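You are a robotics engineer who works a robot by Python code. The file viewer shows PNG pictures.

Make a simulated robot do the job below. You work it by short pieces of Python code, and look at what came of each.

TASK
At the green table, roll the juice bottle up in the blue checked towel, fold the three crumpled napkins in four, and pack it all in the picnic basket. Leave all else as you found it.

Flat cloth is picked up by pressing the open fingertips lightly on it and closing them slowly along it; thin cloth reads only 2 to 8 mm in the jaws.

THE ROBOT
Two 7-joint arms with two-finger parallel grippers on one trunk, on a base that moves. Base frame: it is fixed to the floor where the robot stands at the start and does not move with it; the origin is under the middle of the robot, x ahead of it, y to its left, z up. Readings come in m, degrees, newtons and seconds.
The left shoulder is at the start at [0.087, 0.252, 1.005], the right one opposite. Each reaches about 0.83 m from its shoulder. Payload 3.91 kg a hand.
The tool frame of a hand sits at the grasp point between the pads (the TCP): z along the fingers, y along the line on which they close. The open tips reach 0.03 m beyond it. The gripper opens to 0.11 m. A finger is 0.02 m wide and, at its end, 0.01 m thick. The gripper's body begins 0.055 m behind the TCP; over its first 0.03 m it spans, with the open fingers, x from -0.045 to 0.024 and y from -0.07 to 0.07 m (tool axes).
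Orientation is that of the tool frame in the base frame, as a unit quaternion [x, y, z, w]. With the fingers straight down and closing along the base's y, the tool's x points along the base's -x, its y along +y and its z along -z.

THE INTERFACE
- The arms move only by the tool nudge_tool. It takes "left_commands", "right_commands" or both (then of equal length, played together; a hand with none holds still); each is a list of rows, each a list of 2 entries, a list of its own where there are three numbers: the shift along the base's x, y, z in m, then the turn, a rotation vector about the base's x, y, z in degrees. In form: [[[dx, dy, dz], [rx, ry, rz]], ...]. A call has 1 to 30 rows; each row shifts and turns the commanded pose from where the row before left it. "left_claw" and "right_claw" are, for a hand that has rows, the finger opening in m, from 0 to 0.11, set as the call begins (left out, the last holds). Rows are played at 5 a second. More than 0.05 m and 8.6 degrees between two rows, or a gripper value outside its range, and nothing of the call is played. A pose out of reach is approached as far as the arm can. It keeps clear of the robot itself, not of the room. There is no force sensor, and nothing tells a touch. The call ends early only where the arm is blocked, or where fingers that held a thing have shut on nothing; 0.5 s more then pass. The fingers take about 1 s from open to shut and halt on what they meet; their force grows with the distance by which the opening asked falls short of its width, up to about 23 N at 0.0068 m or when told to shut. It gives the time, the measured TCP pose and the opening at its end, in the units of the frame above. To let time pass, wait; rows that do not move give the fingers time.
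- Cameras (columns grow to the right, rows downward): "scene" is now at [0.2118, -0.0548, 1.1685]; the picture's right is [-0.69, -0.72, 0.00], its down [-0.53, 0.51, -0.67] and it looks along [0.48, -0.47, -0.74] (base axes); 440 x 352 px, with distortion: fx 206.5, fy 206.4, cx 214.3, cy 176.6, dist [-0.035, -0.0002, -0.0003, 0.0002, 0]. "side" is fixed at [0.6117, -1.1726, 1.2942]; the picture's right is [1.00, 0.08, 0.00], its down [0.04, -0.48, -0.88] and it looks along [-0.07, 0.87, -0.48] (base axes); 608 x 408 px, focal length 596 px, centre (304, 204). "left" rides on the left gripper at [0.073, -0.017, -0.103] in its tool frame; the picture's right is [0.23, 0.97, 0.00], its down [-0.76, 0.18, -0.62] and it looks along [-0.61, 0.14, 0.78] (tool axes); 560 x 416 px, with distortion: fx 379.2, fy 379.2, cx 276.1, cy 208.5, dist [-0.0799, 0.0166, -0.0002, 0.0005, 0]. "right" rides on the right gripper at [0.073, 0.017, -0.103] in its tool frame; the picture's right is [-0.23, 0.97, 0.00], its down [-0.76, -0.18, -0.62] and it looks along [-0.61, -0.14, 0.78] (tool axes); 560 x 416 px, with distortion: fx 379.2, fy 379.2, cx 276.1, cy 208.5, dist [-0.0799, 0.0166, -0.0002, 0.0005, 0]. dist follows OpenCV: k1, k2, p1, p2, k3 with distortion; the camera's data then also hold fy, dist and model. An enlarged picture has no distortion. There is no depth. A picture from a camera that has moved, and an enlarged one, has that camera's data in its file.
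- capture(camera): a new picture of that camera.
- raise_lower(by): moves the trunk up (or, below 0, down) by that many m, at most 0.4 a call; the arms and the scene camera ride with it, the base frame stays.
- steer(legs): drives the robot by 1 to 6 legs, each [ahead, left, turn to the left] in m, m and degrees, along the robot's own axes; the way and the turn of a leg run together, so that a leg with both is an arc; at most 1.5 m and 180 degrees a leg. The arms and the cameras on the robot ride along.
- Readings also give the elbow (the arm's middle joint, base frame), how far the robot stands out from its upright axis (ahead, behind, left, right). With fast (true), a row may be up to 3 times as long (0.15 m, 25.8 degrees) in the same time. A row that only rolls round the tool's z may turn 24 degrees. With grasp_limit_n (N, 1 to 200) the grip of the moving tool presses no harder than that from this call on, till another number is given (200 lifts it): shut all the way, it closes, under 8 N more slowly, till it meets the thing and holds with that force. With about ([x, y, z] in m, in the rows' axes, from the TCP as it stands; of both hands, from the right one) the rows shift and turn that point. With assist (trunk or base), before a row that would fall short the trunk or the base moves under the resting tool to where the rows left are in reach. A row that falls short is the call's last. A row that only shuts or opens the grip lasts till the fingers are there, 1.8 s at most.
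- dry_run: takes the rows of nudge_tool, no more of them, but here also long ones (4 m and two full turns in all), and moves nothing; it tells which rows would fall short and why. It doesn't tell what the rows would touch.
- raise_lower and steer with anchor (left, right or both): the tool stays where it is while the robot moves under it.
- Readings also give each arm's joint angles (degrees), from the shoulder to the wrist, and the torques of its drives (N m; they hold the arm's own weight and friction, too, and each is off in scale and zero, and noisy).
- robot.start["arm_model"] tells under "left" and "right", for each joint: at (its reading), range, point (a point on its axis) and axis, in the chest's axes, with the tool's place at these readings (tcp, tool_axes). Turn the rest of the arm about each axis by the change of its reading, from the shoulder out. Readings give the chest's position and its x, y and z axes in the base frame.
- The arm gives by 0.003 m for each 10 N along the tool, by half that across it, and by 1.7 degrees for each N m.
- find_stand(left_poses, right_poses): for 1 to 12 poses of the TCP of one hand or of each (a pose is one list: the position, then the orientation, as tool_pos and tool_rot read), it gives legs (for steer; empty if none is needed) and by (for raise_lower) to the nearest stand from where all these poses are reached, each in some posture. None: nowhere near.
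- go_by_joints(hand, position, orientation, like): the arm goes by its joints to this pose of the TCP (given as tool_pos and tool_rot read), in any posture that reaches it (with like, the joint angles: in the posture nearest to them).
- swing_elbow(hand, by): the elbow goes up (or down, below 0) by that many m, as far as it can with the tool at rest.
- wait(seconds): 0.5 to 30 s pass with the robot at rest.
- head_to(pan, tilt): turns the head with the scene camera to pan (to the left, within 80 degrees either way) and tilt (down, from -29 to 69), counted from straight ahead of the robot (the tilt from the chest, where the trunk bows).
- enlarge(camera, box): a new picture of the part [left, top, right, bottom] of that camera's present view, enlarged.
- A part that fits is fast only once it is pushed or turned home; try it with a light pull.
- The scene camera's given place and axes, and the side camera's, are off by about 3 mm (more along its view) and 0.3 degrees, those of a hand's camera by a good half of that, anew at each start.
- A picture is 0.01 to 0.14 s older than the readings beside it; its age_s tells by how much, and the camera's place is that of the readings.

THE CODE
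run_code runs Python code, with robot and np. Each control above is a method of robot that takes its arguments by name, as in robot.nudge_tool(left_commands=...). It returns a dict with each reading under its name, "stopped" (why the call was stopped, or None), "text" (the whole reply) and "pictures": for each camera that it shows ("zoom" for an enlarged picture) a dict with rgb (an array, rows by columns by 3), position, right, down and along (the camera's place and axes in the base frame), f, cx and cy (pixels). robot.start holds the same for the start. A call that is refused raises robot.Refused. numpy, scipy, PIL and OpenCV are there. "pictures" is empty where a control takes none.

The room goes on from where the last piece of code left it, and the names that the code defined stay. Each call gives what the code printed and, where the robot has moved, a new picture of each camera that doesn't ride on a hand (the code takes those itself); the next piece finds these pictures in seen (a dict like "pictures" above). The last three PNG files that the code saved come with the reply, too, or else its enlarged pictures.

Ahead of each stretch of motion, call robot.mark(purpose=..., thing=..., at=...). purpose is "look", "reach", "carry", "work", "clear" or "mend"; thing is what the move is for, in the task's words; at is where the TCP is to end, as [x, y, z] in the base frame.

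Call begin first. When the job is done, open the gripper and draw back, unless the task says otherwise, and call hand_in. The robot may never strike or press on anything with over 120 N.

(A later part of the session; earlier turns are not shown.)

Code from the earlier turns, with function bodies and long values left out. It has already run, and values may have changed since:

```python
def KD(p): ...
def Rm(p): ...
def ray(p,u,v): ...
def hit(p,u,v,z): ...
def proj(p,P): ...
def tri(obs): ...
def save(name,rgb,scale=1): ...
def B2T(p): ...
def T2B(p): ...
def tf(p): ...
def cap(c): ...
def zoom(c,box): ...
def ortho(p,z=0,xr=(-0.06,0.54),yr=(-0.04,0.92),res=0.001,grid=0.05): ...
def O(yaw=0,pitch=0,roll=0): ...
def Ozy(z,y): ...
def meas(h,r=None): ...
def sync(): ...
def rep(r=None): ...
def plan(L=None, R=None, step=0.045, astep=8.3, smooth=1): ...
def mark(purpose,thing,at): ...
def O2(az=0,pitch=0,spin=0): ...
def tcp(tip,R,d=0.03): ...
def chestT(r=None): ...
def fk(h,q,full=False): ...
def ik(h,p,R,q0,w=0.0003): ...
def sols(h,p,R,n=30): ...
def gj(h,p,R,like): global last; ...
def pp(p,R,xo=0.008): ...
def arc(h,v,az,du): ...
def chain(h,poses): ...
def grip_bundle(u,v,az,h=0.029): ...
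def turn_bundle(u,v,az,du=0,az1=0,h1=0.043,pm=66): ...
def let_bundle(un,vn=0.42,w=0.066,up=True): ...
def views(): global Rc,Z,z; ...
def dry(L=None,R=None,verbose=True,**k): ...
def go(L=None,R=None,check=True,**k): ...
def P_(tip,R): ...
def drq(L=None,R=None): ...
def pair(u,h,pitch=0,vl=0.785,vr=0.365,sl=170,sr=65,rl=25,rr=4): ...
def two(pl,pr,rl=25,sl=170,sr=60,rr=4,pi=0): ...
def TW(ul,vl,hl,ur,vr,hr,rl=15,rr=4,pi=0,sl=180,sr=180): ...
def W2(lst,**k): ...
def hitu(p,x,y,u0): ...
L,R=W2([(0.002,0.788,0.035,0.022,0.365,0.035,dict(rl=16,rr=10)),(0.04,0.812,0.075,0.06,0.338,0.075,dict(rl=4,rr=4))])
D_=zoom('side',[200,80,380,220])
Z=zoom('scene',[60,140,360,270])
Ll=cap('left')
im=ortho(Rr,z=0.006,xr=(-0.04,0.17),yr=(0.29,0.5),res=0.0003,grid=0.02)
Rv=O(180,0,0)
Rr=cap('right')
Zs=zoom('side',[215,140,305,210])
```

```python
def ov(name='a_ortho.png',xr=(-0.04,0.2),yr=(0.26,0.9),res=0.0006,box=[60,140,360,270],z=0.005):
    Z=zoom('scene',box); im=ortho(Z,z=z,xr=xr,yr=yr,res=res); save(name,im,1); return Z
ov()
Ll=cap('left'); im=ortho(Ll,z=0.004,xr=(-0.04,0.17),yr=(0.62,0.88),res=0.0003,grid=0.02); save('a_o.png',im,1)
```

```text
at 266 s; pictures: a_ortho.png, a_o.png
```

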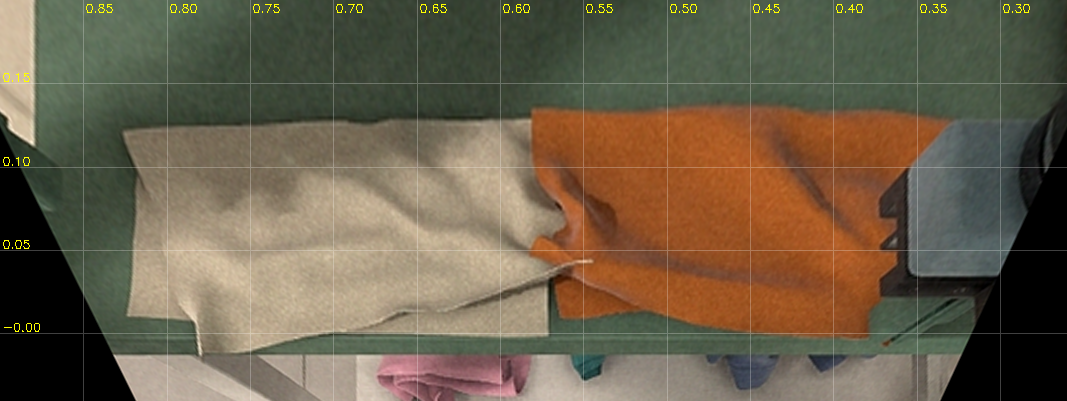

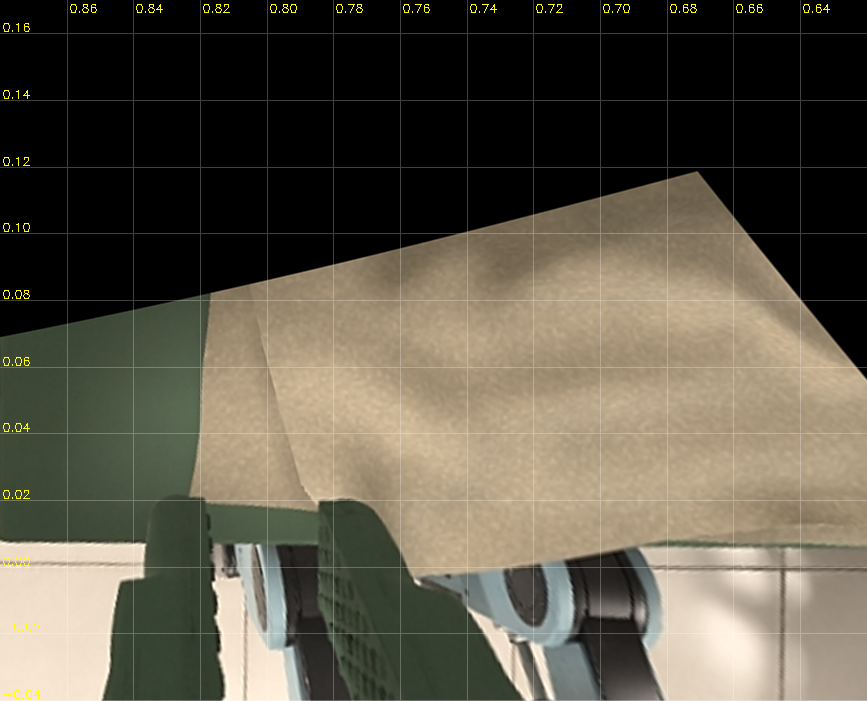

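```python
mark('mend','orange and beige napkins',(0.003,0.772,0.03))
Rv=O(180,0,0)
go(L=[P_(np.array([0.003,0.772,0.025]),Rv),P_(np.array([0.003,0.772,0.0]),Rv)],
   R=[P_(np.array([0.03,0.375,0.04]),Rv),P_(np.array([0.055,0.39,0.06]),O(180,0,5))],lc=0.036,step=0.025,grasp_limit_n=15)
go(L=[None],lc=0,grasp_limit_n=7.5)
ov()
Ll=cap('left'); Rr=cap('right'); save('a_r.png',np.hstack([Ll['rgb'],Rr['rgb']]),1.2)
Zs=zoom('side',[200,80,380,220]); save('a_side.png',Zs['rgb'],1.5)
```

```text
6 rows
t 267.3 stopped: None
left p [0.0047 0.7727 0.0318] err [1.7 0.7 1.8] aerr 0.7 w 0.0359 z [ 0.01 -0.01 -1.  ] y [ 0.   -1.    0.01]
   q [125.6, 54.2, -81.7, 136.9, -84.2, 95.1, 83.0] tq [11.53, 1.39, 5.68, 0.7, -0.37, -0.13, 0.01] elb [-0.06  1.07  0.19]
right p [0.0542 0.3875 0.091 ] err [-0.8  0.1  1.1] aerr 0.2 w 0.0023 z [-0.    0.09 -1.  ] y [-0.   -1.   -0.09]
   q [127.0, 48.3, -73.2, 124.0, 102.5, -99.3, -102.4] tq [13.23, 0.09, 7.61, -1.7, -0.02, 0.12, 0.08] elb [-0.04  0.09  0.2 ]
1 rows
t 270.0 stopped: None
left p [0.0046 0.7728 0.0319] err [1.6 0.8 1.9] aerr 0.3 w 0.0023 z [ 0. -0. -1.] y [ 0. -1.  0.]
   q [125.5, 54.0, -81.7, 136.8, -84.1, 95.5, 83.2] tq [11.12, 1.19, 5.98, 0.57, -0.2, -0.3, 0.13] elb [-0.06  1.07  0.19]
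right p [0.0539 0.3875 0.0905] err [-1.1  0.1  0.6] aerr 0.2 w 0.0023 z [-0.    0.09 -1.  ] y [-0.   -1.   -0.09]
   q [127.0, 48.3, -73.2, 124.1, 102.4, -99.3, -102.4] tq [13.73, -0.07, 7.56, -1.92, 0.06, 0.04, 0.04] elb [-0.04  0.09  0.2 ]
at 270 s; pictures: scene, side, a_ortho.png, a_r.png, a_side.png
```

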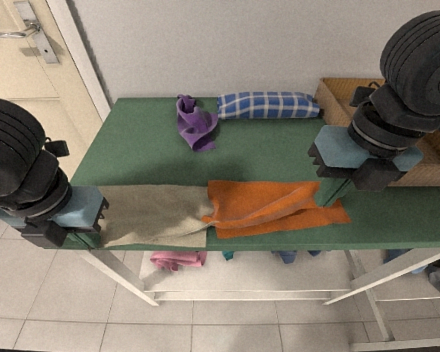

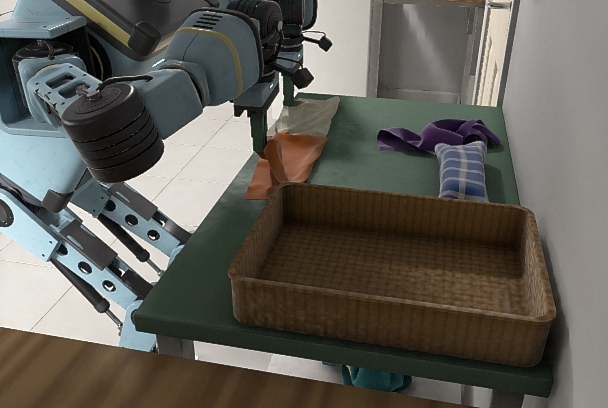

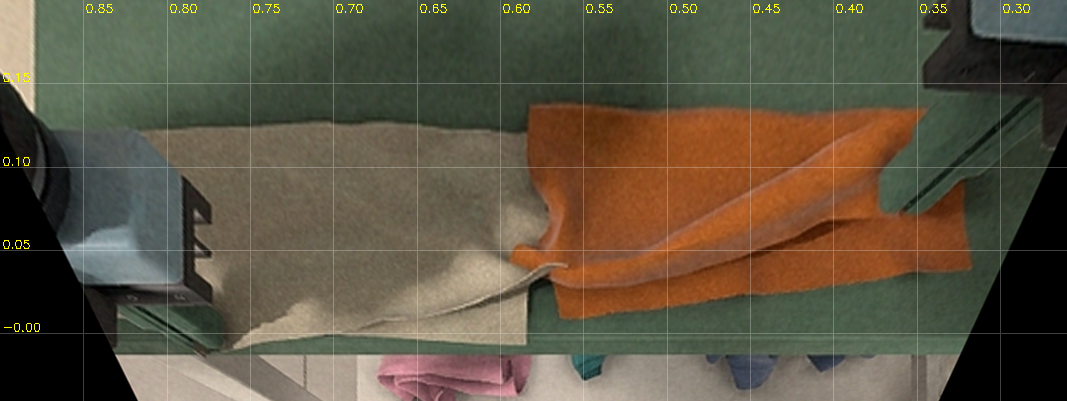

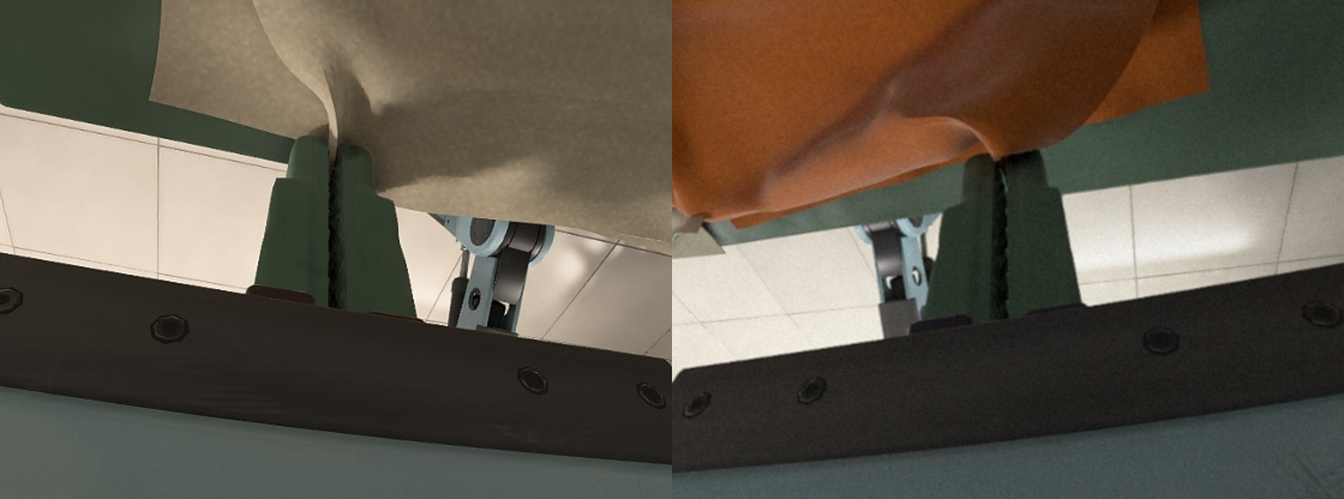

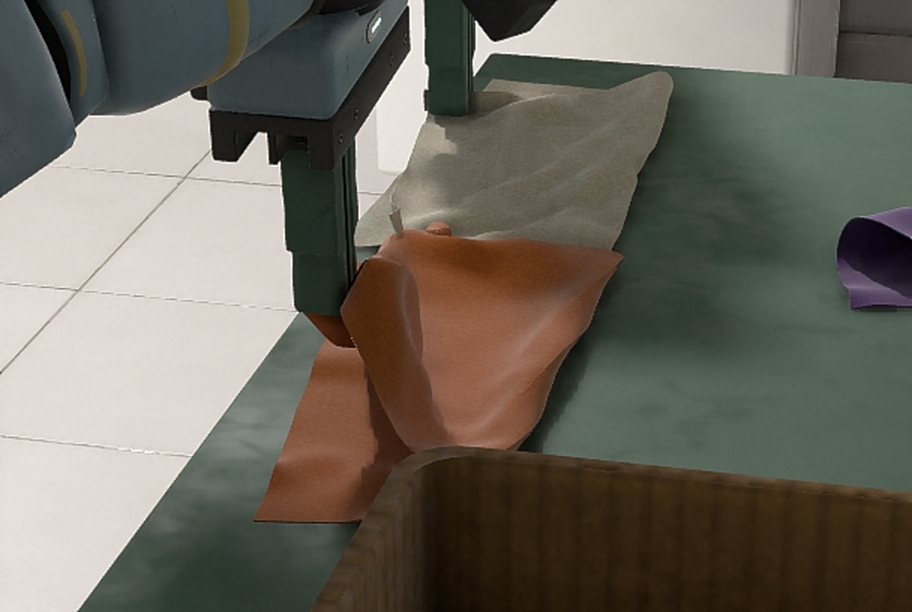

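```python
print('beige bottom outer',np.round(hit(Ll,150/1.2,100/1.2,0.001),4))
print('orange bottom outer',np.round(hit(Rr,(1208-672)/1.2,90/1.2,0.001),4))
print('orange bottom inner',np.round(hit(Rr,(737-672)/1.2,227/1.2,0.001),4),'beige bottom inner',np.round(hit(Rr,(724-672)/1.2,252/1.2,0.001),4))
im=ortho(Ll,z=0.003,xr=(-0.04,0.1),yr=(0.68,0.88),res=0.0003,grid=0.02); save('a_o.png',im,1)
Z=zoom('scene',[170,170,250,250]); save('a_j.png',Z['rgb'],2)
```

```text
beige bottom outer [0.0167 0.8328 0.001 ]
orange bottom outer [0.0455 0.3097 0.001 ]
orange bottom inner [0.0162 0.5611 0.001 ] beige bottom inner [0.0006 0.5818 0.001 ]
at 270 s; pictures: a_o.png, a_j.png
```

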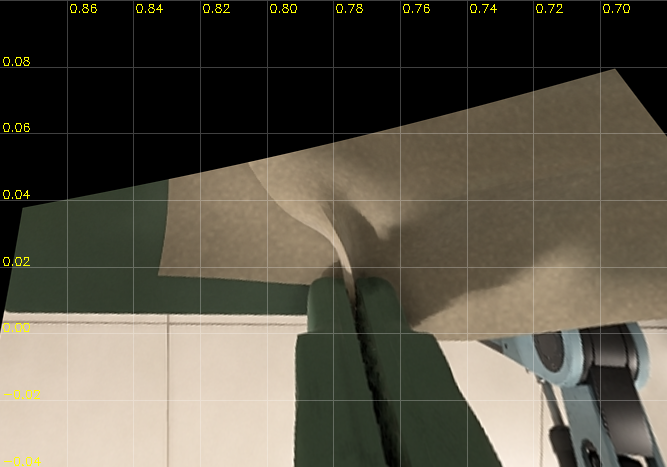

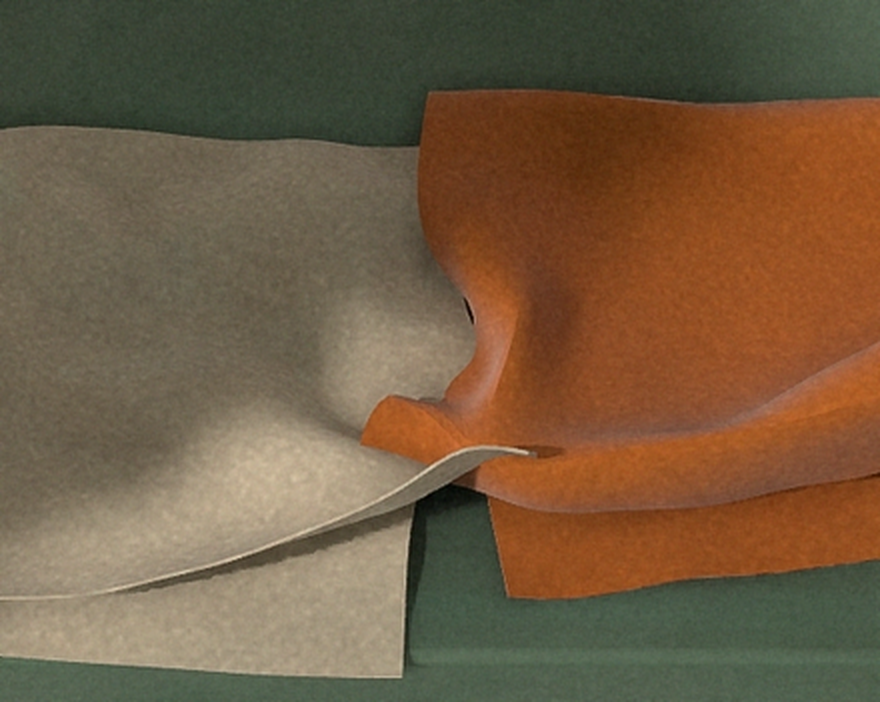

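```python
vl,vr=0.775,0.381
def PATH(vl,vr):
    k=dict(rl=15,rr=15,pi=-25)
    return [(-0.06,vl,0.26,-0.06,vr,0.26,k),(-0.068,vl,0.17,-0.068,vr,0.17,k),(-0.058,vl,0.125,-0.058,vr,0.125,k),(0,vl,0.085,0,vr,0.085,k),(0.12,vl,0.07,0.12,vr,0.07,dict(rl=15,rr=15,pi=-15)),(0.2,vl,0.073,0.2,vr,0.073,dict(rl=15,rr=15,pi=-8))]
up=[(0.03,0.773,0.07,0.05,0.385,0.09,dict(rl=4,rr=7,pi=-5)),(0.02,vl,0.265,0.02,vr,0.265,dict(rl=15,rr=15,pi=-25))]
L,R=W2(up); 
L2,R2=W2(up+PATH(vl,vr)[:3]); print(dry(L2,R2))
L2,R2=W2(PATH(vl,vr)[2:]); print(dry(L2,R2))
```

```text
every row is in reach
True
every row is in reach
True
at 270 s; pictures: scene, side
```

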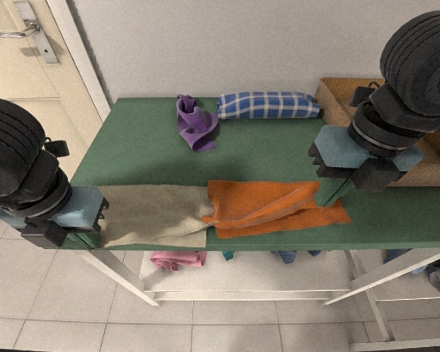

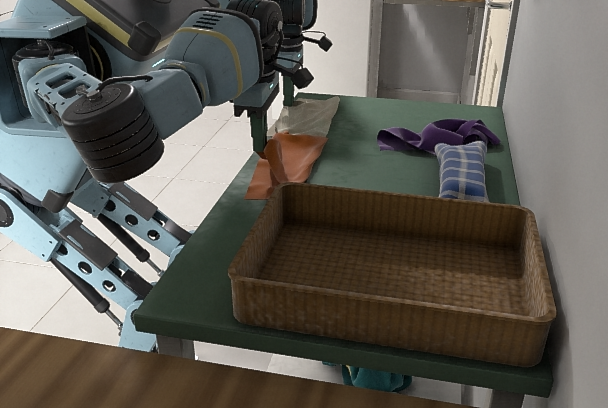

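```python
mark('mend','orange and beige napkins',(-0.02,0.58,0.29))
up=[(0.03,0.773,0.07,0.05,0.385,0.09,dict(rl=4,rr=7,pi=-5)),(0.02,vl,0.2,0.02,vr,0.2,dict(rl=12,rr=12,pi=-18)),(-0.045,vl,0.26,-0.045,vr,0.26,dict(rl=15,rr=15,pi=-25))]
L,R=W2(up); go(L=L,R=R,grasp_limit_n=22,step=0.03)
S=cap('scene'); D_=zoom('side',[120,0,420,260])
Ll=cap('left'); Rr=cap('right'); save('a_r.png',np.hstack([Ll['rgb'],Rr['rgb']]),1.2)
save('a_scene.png',S['rgb'],2); save('a_side.png',D_['rgb'],1.5)
```

```text
11 rows
t 272.9 stopped: None
left p [-0.0303  0.783   0.2879] err [2.  0.9 1.6] aerr 0.3 w 0.0023 z [-0.42 -0.23 -0.88] y [ 0.   -0.97  0.26]
   q [149.0, 50.0, -69.6, 107.5, -29.4, 112.7, 79.3] tq [12.94, -2.3, 5.86, -2.35, 0.14, -0.26, 0.1] elb [-0.07  1.06  0.29]
right p [-0.0328  0.3739  0.2865] err [-0.5 -0.   0.2] aerr 0.3 w 0.0023 z [-0.43  0.24 -0.87] y [-0.   -0.96 -0.26]
   q [146.3, 47.2, -66.3, 108.1, 150.1, -111.1, -97.2] tq [12.56, -2.63, 6.13, -3.71, 0.52, 0.07, 0.0] elb [-0.06  0.09  0.28]
at 274 s; pictures: scene, side, a_r.png, a_scene.png, a_side.png
```

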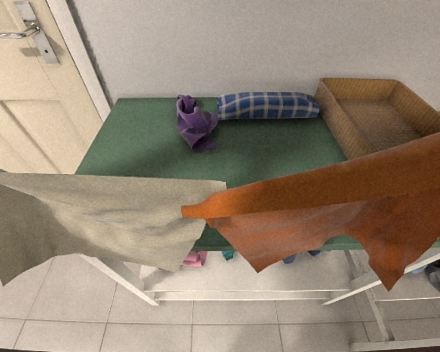

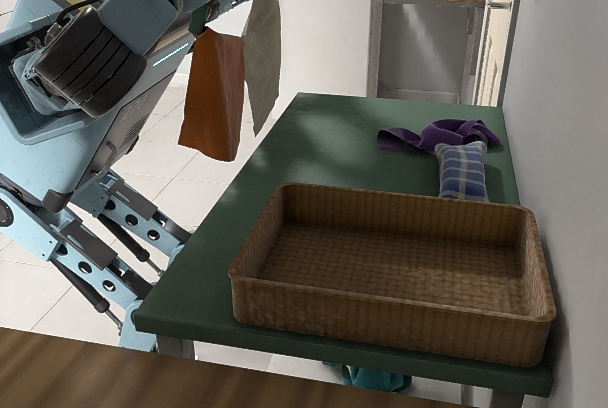

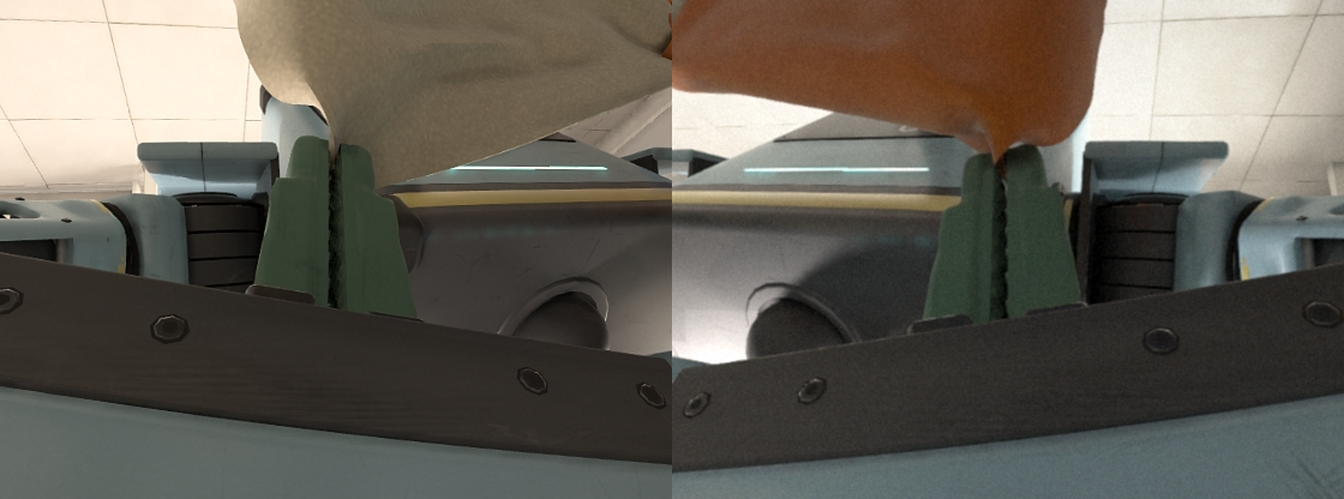

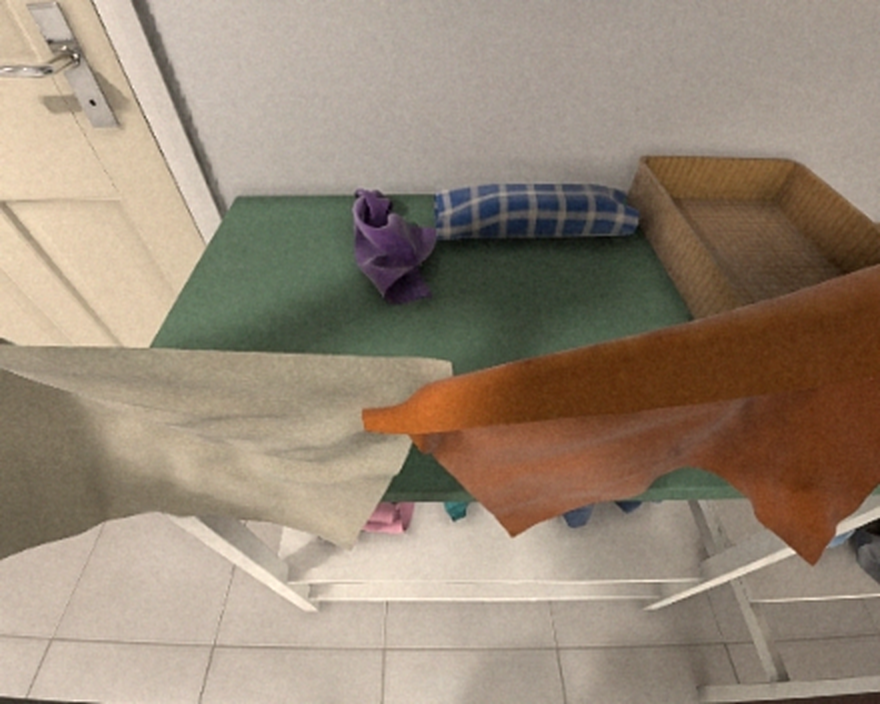

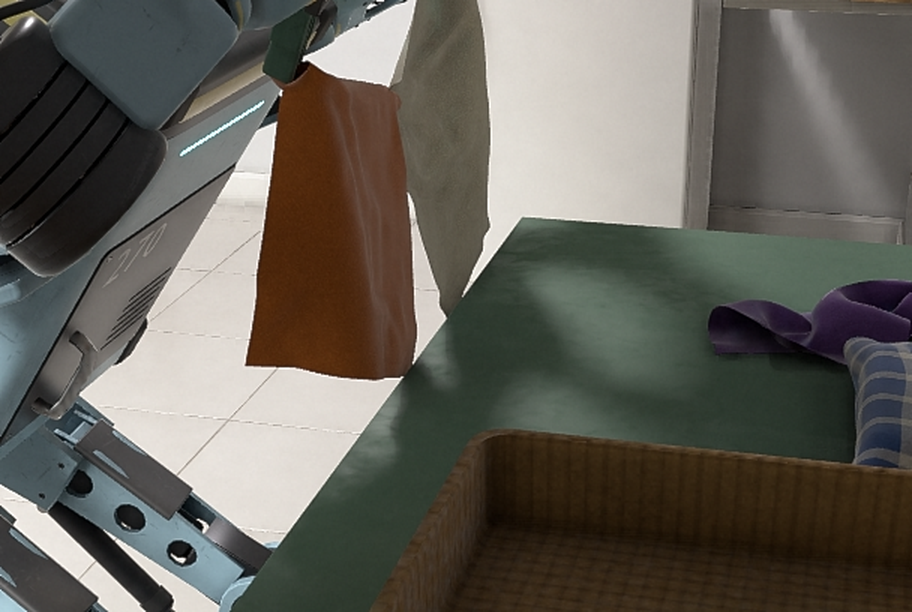

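```python
print(S['position'])
for n,(x,y) in dict(J=(415,430),or_tl=(364,420),be_tr=(451,361),be_br=(352,548),or_bl=(513,536)).items():
    print(n,np.round(hitu(S,x/2,y/2,-0.035),3))
print(tri([(S,415/2,430/2),(D_,398/1.5,97/1.5)]))
print(tri([(S,352/2,548/2),(D_,447/1.5,318/1.5)]))
print(tri([(S,815/2,563/2),(D_,247/1.5,365/1.5)]))
```

```text
[-0.1368  0.5694  0.3448]
J [-0.035  0.576  0.164]
or_tl [-0.035  0.6    0.174]
be_tr [-0.035  0.561  0.219]
be_br [-0.035  0.638 -0.05 ]
or_bl [-0.035  0.499 -0.013]
(array([-0.0385,  0.5798,  0.1929]), array([0.0119, 0.0119]))
(array([-0.0261,  0.6408, -0.0238]), array([0.0163, 0.0163]))
(array([-0.073 ,  0.3267,  0.0669]), array([0.0054, 0.0054]))
at 274 s; pictures: none, as the robot has not moved
```

```python
vl,vr=0.788,0.366
k=dict(rl=15,rr=15,pi=-25)
L,R=W2([(-0.062,vl,0.235,-0.062,vr,0.235,k)]); go(L=L,R=R,step=0.01)
S=cap('scene'); D_=zoom('side',[120,0,420,260])
save('a_scene.png',S['rgb'],2); save('a_side.png',D_['rgb'],1.5)
```

```text
4 rows
t 277.3 stopped: None
left p [-0.0483  0.7953  0.2622] err [1.1 0.3 0.9] aerr 0.3 w 0.0023 z [-0.42 -0.23 -0.88] y [-0.   -0.97  0.26]
   q [146.5, 55.0, -69.0, 114.4, -29.8, 110.4, 78.8] tq [12.31, -0.56, 5.78, -1.69, 0.07, 0.25, 0.13] elb [-0.09  1.08  0.27]
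right p [-0.0505  0.3598  0.2612] err [-1.2  0.8 -0.1] aerr 0.4 w 0.0023 z [-0.42  0.24 -0.87] y [-0.   -0.96 -0.26]
   q [143.4, 52.3, -65.2, 115.0, 149.9, -109.1, -97.7] tq [11.68, -0.97, 6.26, -3.87, 0.34, -0.44, 0.07] elb [-0.07  0.07  0.27]
at 278 s; pictures: scene, side, a_scene.png, a_side.png
```

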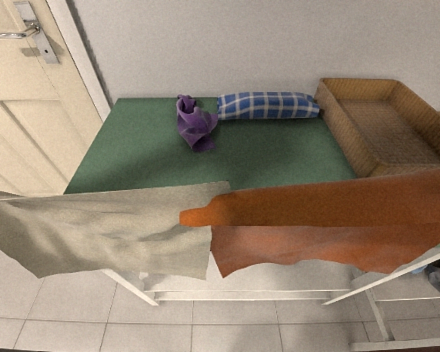

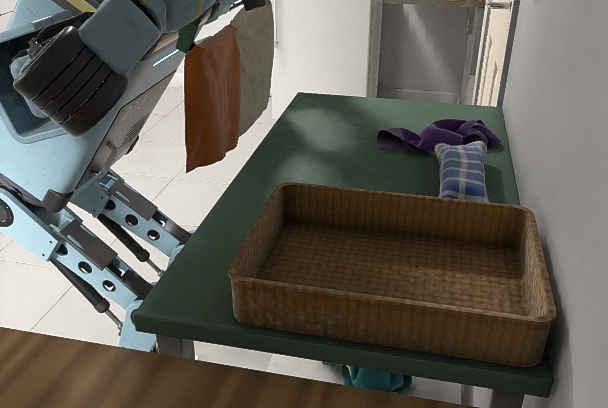

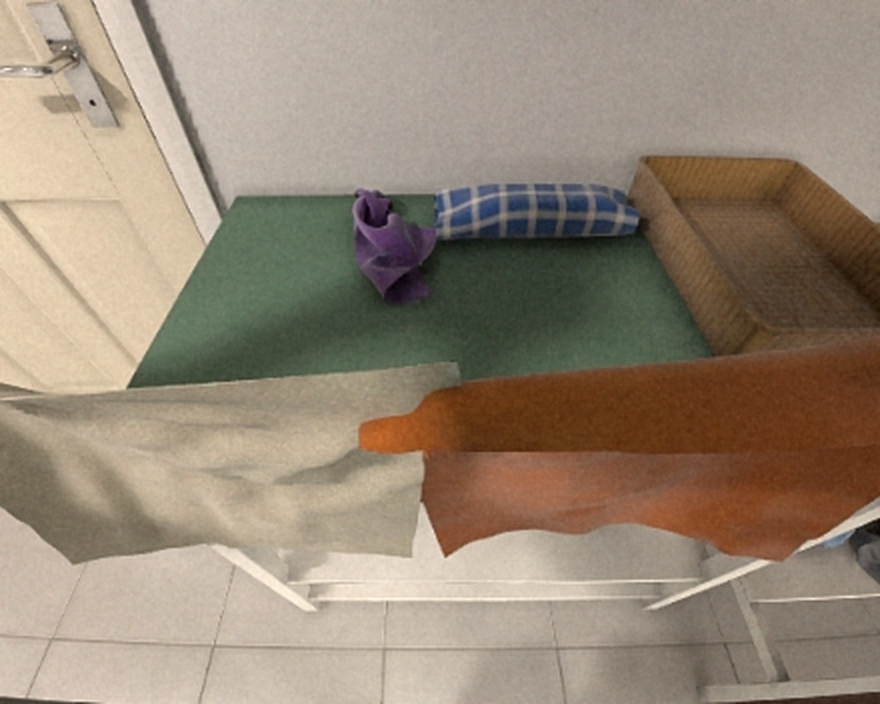

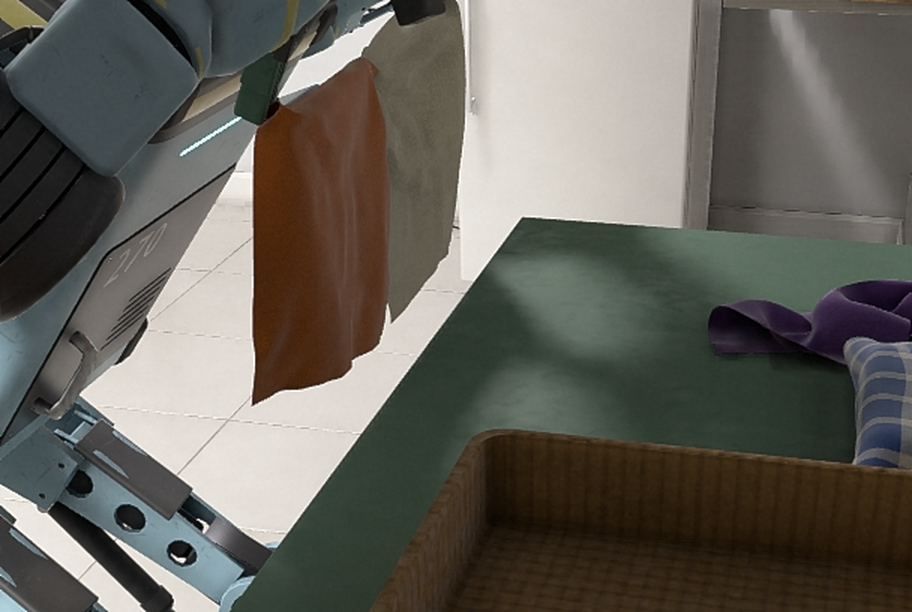

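```python
vl,vr=0.789,0.364
mark('work','orange and beige napkins',(0.2,0.58,0.1))
L,R=W2(PATH(vl,vr)[1:]); go(L=L,R=R,step=0.025)
S=cap('scene'); D_=zoom('side',[200,60,440,240])
save('a_scene.png',S['rgb'],2); save('a_side.png',D_['rgb'],1.5); ov(xr=(-0.06,0.28))
```

```text
17 rows
t 282.0 stopped: None
left p [0.2055 0.7958 0.1029] err [ 1.3 -0.9  1.2] aerr 0.5 w 0.0023 z [-0.14 -0.26 -0.95] y [-0.   -0.96  0.27]
   q [129.6, 41.0, -79.0, 81.4, -71.7, 99.7, 43.2] tq [18.16, 3.23, 7.41, 0.28, -0.82, 0.42, 0.12] elb [-0.01  1.02  0.21]
right p [0.2024 0.3576 0.1019] err [-1.8  1.3  0.2] aerr 0.8 w 0.0023 z [-0.15  0.26 -0.95] y [ 0.01 -0.96 -0.27]
   q [128.0, 39.7, -76.6, 82.3, 107.2, -100.2, -134.8] tq [17.97, 2.6, 7.61, -1.32, -0.59, -0.68, 0.14] elb [-0.01  0.13  0.2 ]
at 282 s; pictures: scene, side, a_scene.png, a_side.png, a_ortho.png
```

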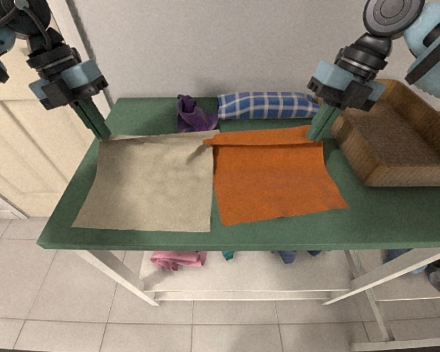

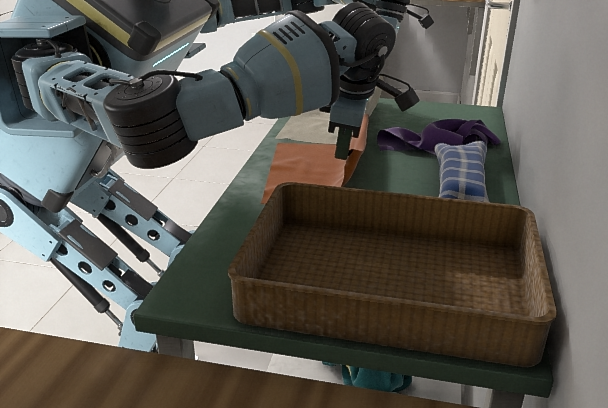

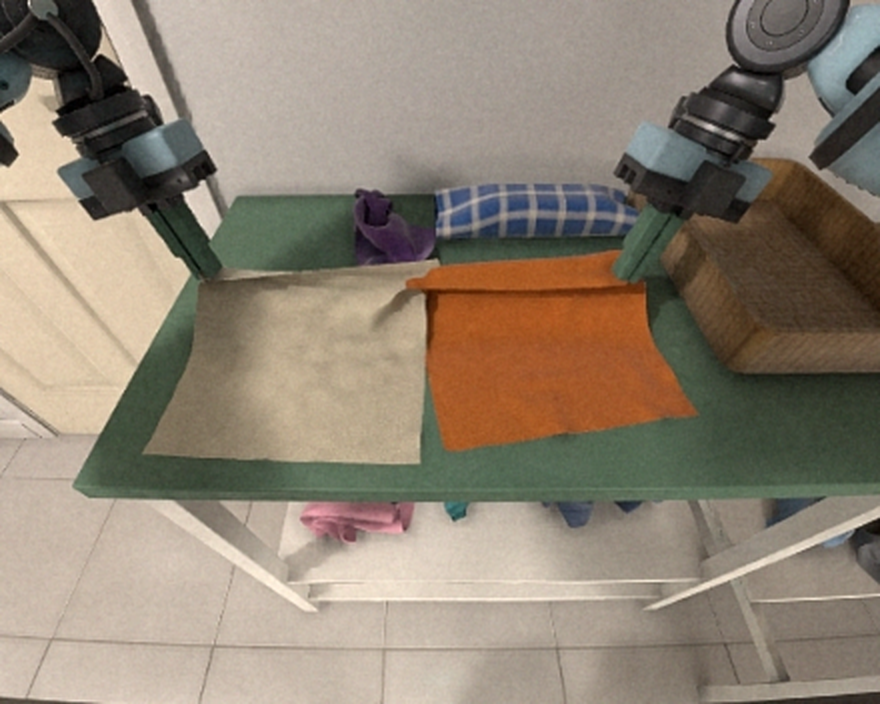

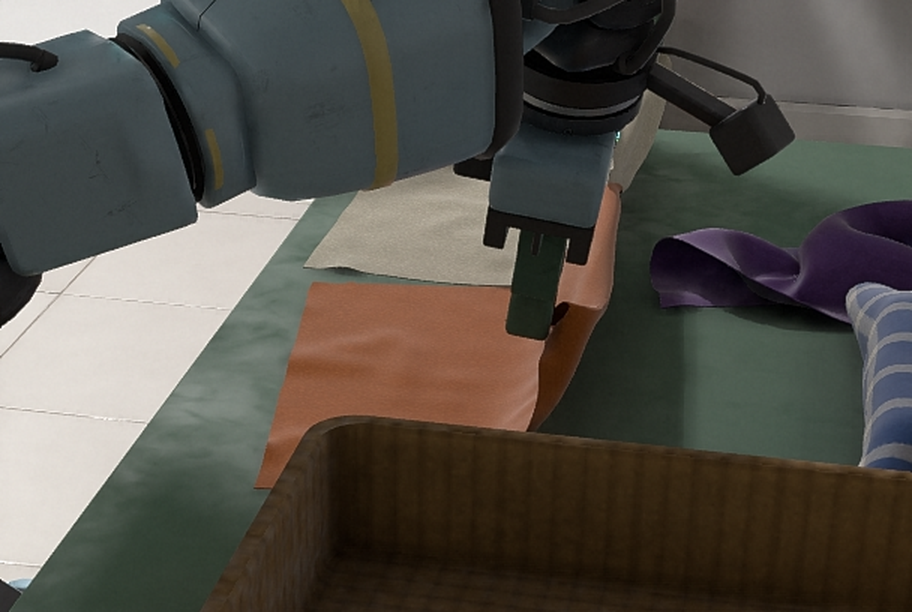

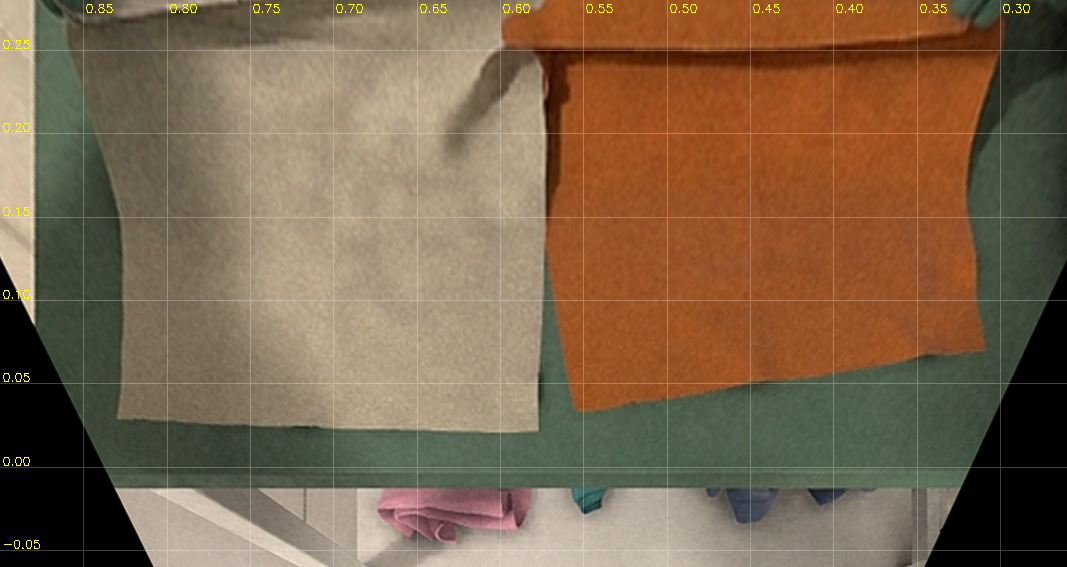

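```python
vl,vr=0.788,0.366
k=lambda p:dict(rl=15,rr=15,pi=p)
up=[(0.175,vl,0.15,0.18,vr,0.15,k(-8)),(0.18,vl,0.265,0.195,vr,0.255,k(-8))]
down=[(0.165,vl,0.225,0.18,vr,0.205,k(-10)),(0.125,vl,0.165,0.135,vr,0.15,k(-15)),(0.07,vl,0.10,0.07,vr,0.095,k(-20)),(0.015,vl,0.05,0.01,vr,0.05,k(-20))]
L,R=W2(up+down); print(dry(L,R))
```

```text
every row is in reach
True
at 282 s; pictures: scene, side
```

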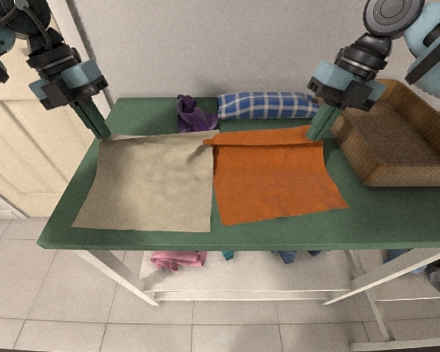

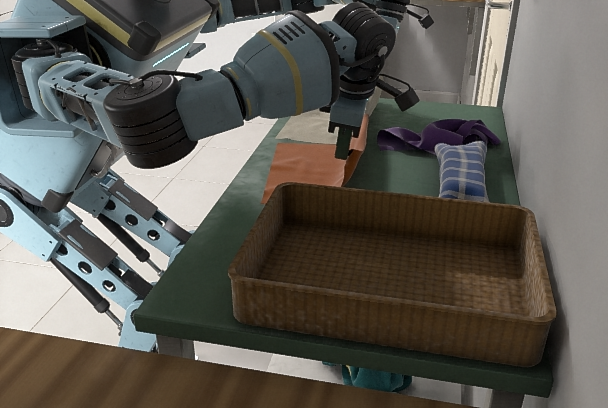

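```python
mark('work','orange and beige napkins',(0.19,0.58,0.29))
L,R=W2(up); go(L=L,R=R,step=0.025)
S=cap('scene'); D_=zoom('side',[220,0,460,220])
save('a_scene.png',S['rgb'],2); save('a_side.png',D_['rgb'],1.5)
```

```text
9 rows
t 284.2 stopped: None
left p [0.1858 0.7948 0.2942] err [ 1.6 -0.9  0.5] aerr 0.3 w 0.0023 z [-0.14 -0.26 -0.95] y [ 0.   -0.96  0.26]
   q [152.7, 32.9, -83.9, 64.2, -58.2, 114.9, 43.3] tq [19.09, 0.26, 6.44, -0.5, -0.54, 0.46, 0.07] elb [-0.02  0.98  0.32]
right p [0.1975 0.3597 0.2836] err [-1.6  1.4 -0.1] aerr 0.5 w 0.0023 z [-0.14  0.26 -0.95] y [ 0.   -0.96 -0.27]
   q [149.5, 30.2, -80.3, 62.2, 118.7, -115.0, -136.4] tq [18.17, 0.53, 6.06, -2.27, -0.48, -0.58, 0.17] elb [-0.01  0.18  0.31]
at 285 s; pictures: scene, side, a_scene.png, a_side.png
```

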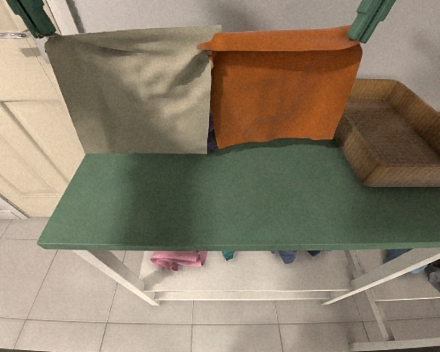

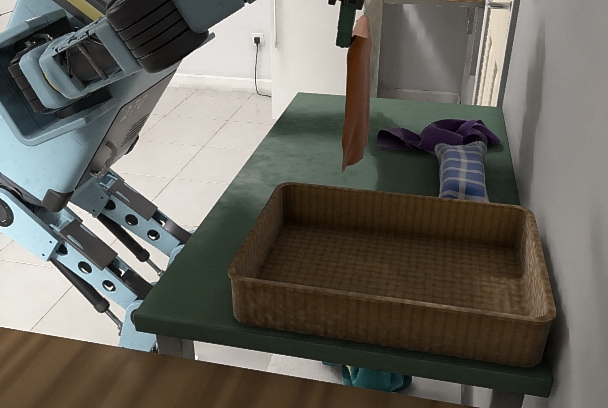

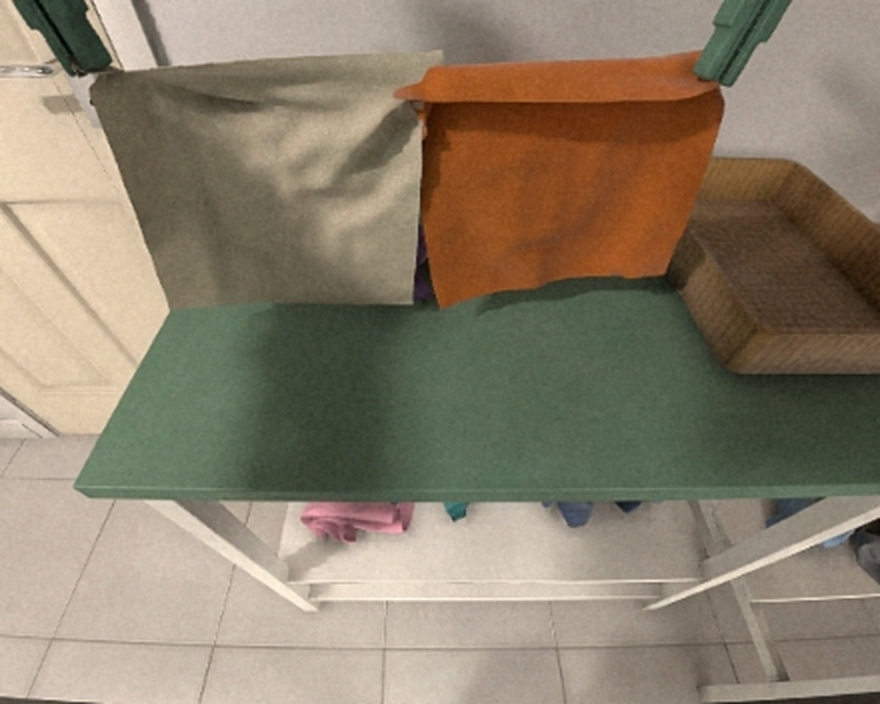

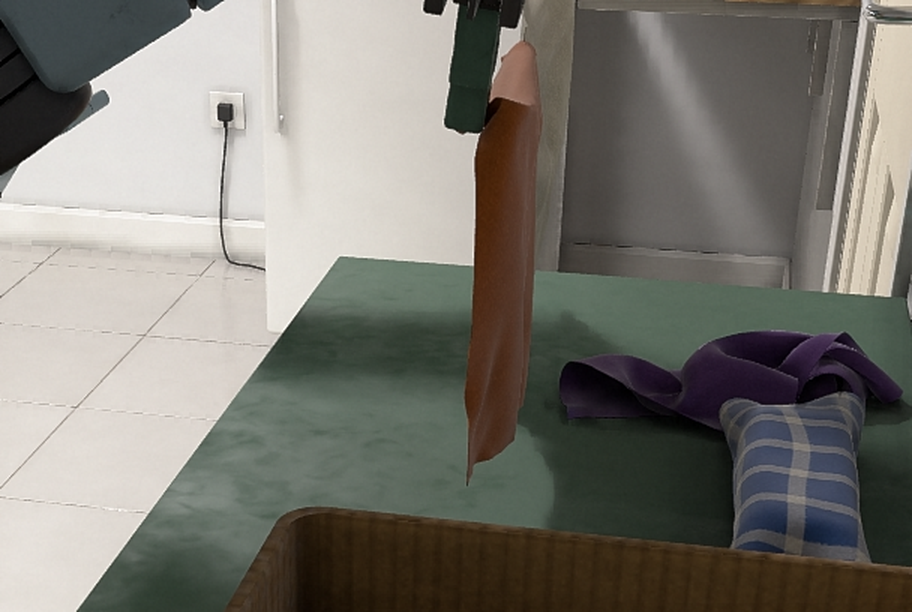

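```python
down=[(0.192,vl,0.25,0.21,vr,0.225,k(-8)),(0.155,vl,0.218,0.17,vr,0.19,k(-10)),(0.115,vl,0.16,0.125,vr,0.14,k(-15)),(0.065,vl,0.095,0.065,vr,0.085,k(-20)),(0.01,vl,0.045,0.005,vr,0.045,k(-20))]
mark('work','orange and beige napkins',(0.01,0.58,0.075))
L,R=W2(down); go(L=L,R=R,step=0.025)
S=cap('scene'); D_=zoom('side',[200,60,440,240])
save('a_scene.png',S['rgb'],2); save('a_side.png',D_['rgb'],1.5); ov(xr=(-0.06,0.32),box=[60,120,360,270])
```

```text
15 rows
t 288.4 stopped: None
left p [0.0213 0.7956 0.0741] err [1.  0.3 1.9] aerr 0.4 w 0.0023 z [-0.34 -0.25 -0.91] y [ 0.01 -0.97  0.26]
   q [133.5, 59.7, -88.4, 119.8, -57.6, 92.2, 59.9] tq [13.52, 0.66, 7.17, -0.08, -0.14, 0.35, 0.05] elb [-0.09  1.09  0.21]
right p [0.0139 0.3591 0.0726] err [-1.4  0.4  0.4] aerr 0.5 w 0.0023 z [-0.34  0.25 -0.91] y [ 0.   -0.96 -0.27]
   q [129.4, 58.1, -83.6, 121.6, 121.5, -92.1, -116.7] tq [12.78, 0.85, 7.64, -1.55, 0.22, -0.7, 0.15] elb [-0.08  0.05  0.2 ]
at 289 s; pictures: scene, side, a_scene.png, a_side.png, a_ortho.png
```

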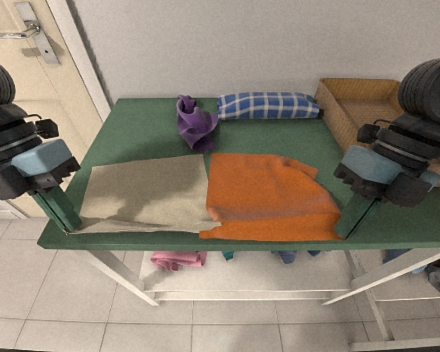

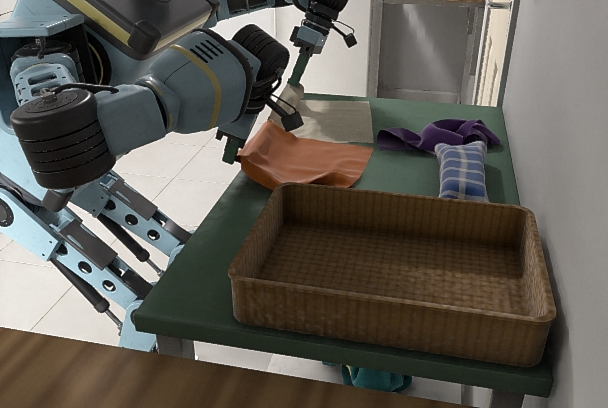

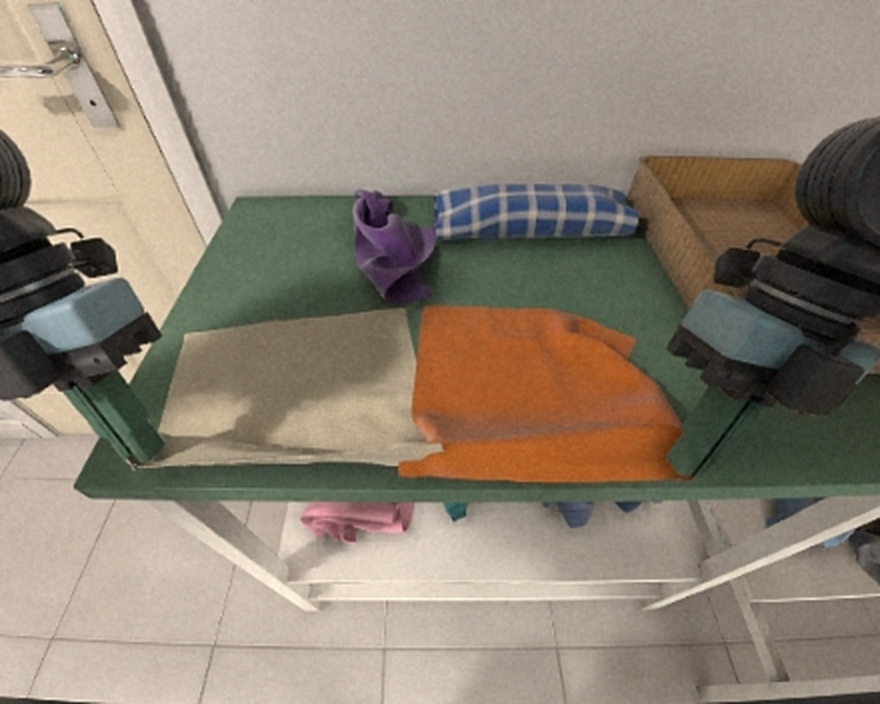

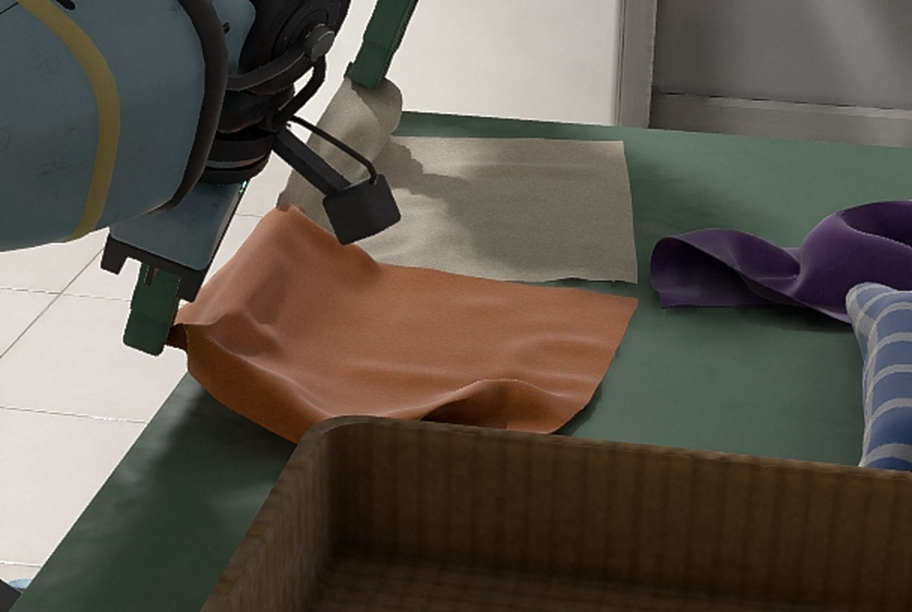

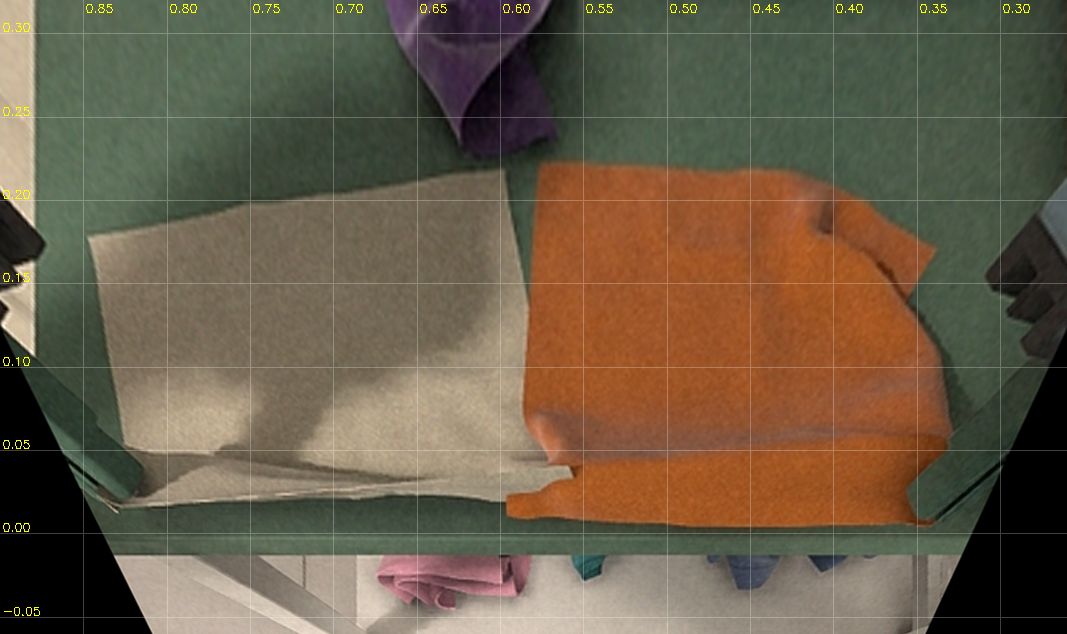

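```python
mark('work','orange and beige napkins',(-0.025,0.58,0.04))
L,R=W2([(-0.018,0.788,0.022,-0.02,0.366,0.024,k(-18)),(-0.026,0.784,0.010,-0.028,0.370,0.010,k(-14))]); go(L=L,R=R,step=0.012)
D_=zoom('side',[200,60,440,240]); save('a_side.png',D_['rgb'],1.5); ov(xr=(-0.08,0.32),box=[60,120,360,280])
```

```text
6 rows
t 290.4 stopped: None
left p [-0.0179  0.7919  0.0392] err [0.8 0.3 1.1] aerr 0.5 w 0.0023 z [-0.24 -0.26 -0.94] y [ 0.   -0.96  0.26]
   q [130.6, 65.6, -89.1, 132.9, -66.0, 84.2, 65.2] tq [11.38, -0.58, 6.5, -0.06, 0.0, -0.3, 0.15] elb [-0.12  1.11  0.2 ]
right p [-0.0216  0.3619  0.0392] err [-0.9 -0.6  1.1] aerr 0.4 w 0.0023 z [-0.24  0.26 -0.94] y [ 0.   -0.96 -0.27]
   q [128.0, 63.2, -86.2, 133.6, 113.5, -84.1, -111.7] tq [11.35, -0.09, 7.23, -1.39, 0.36, -0.01, 0.11] elb [-0.11  0.03  0.19]
at 290 s; pictures: scene, side, a_side.png, a_ortho.png
```

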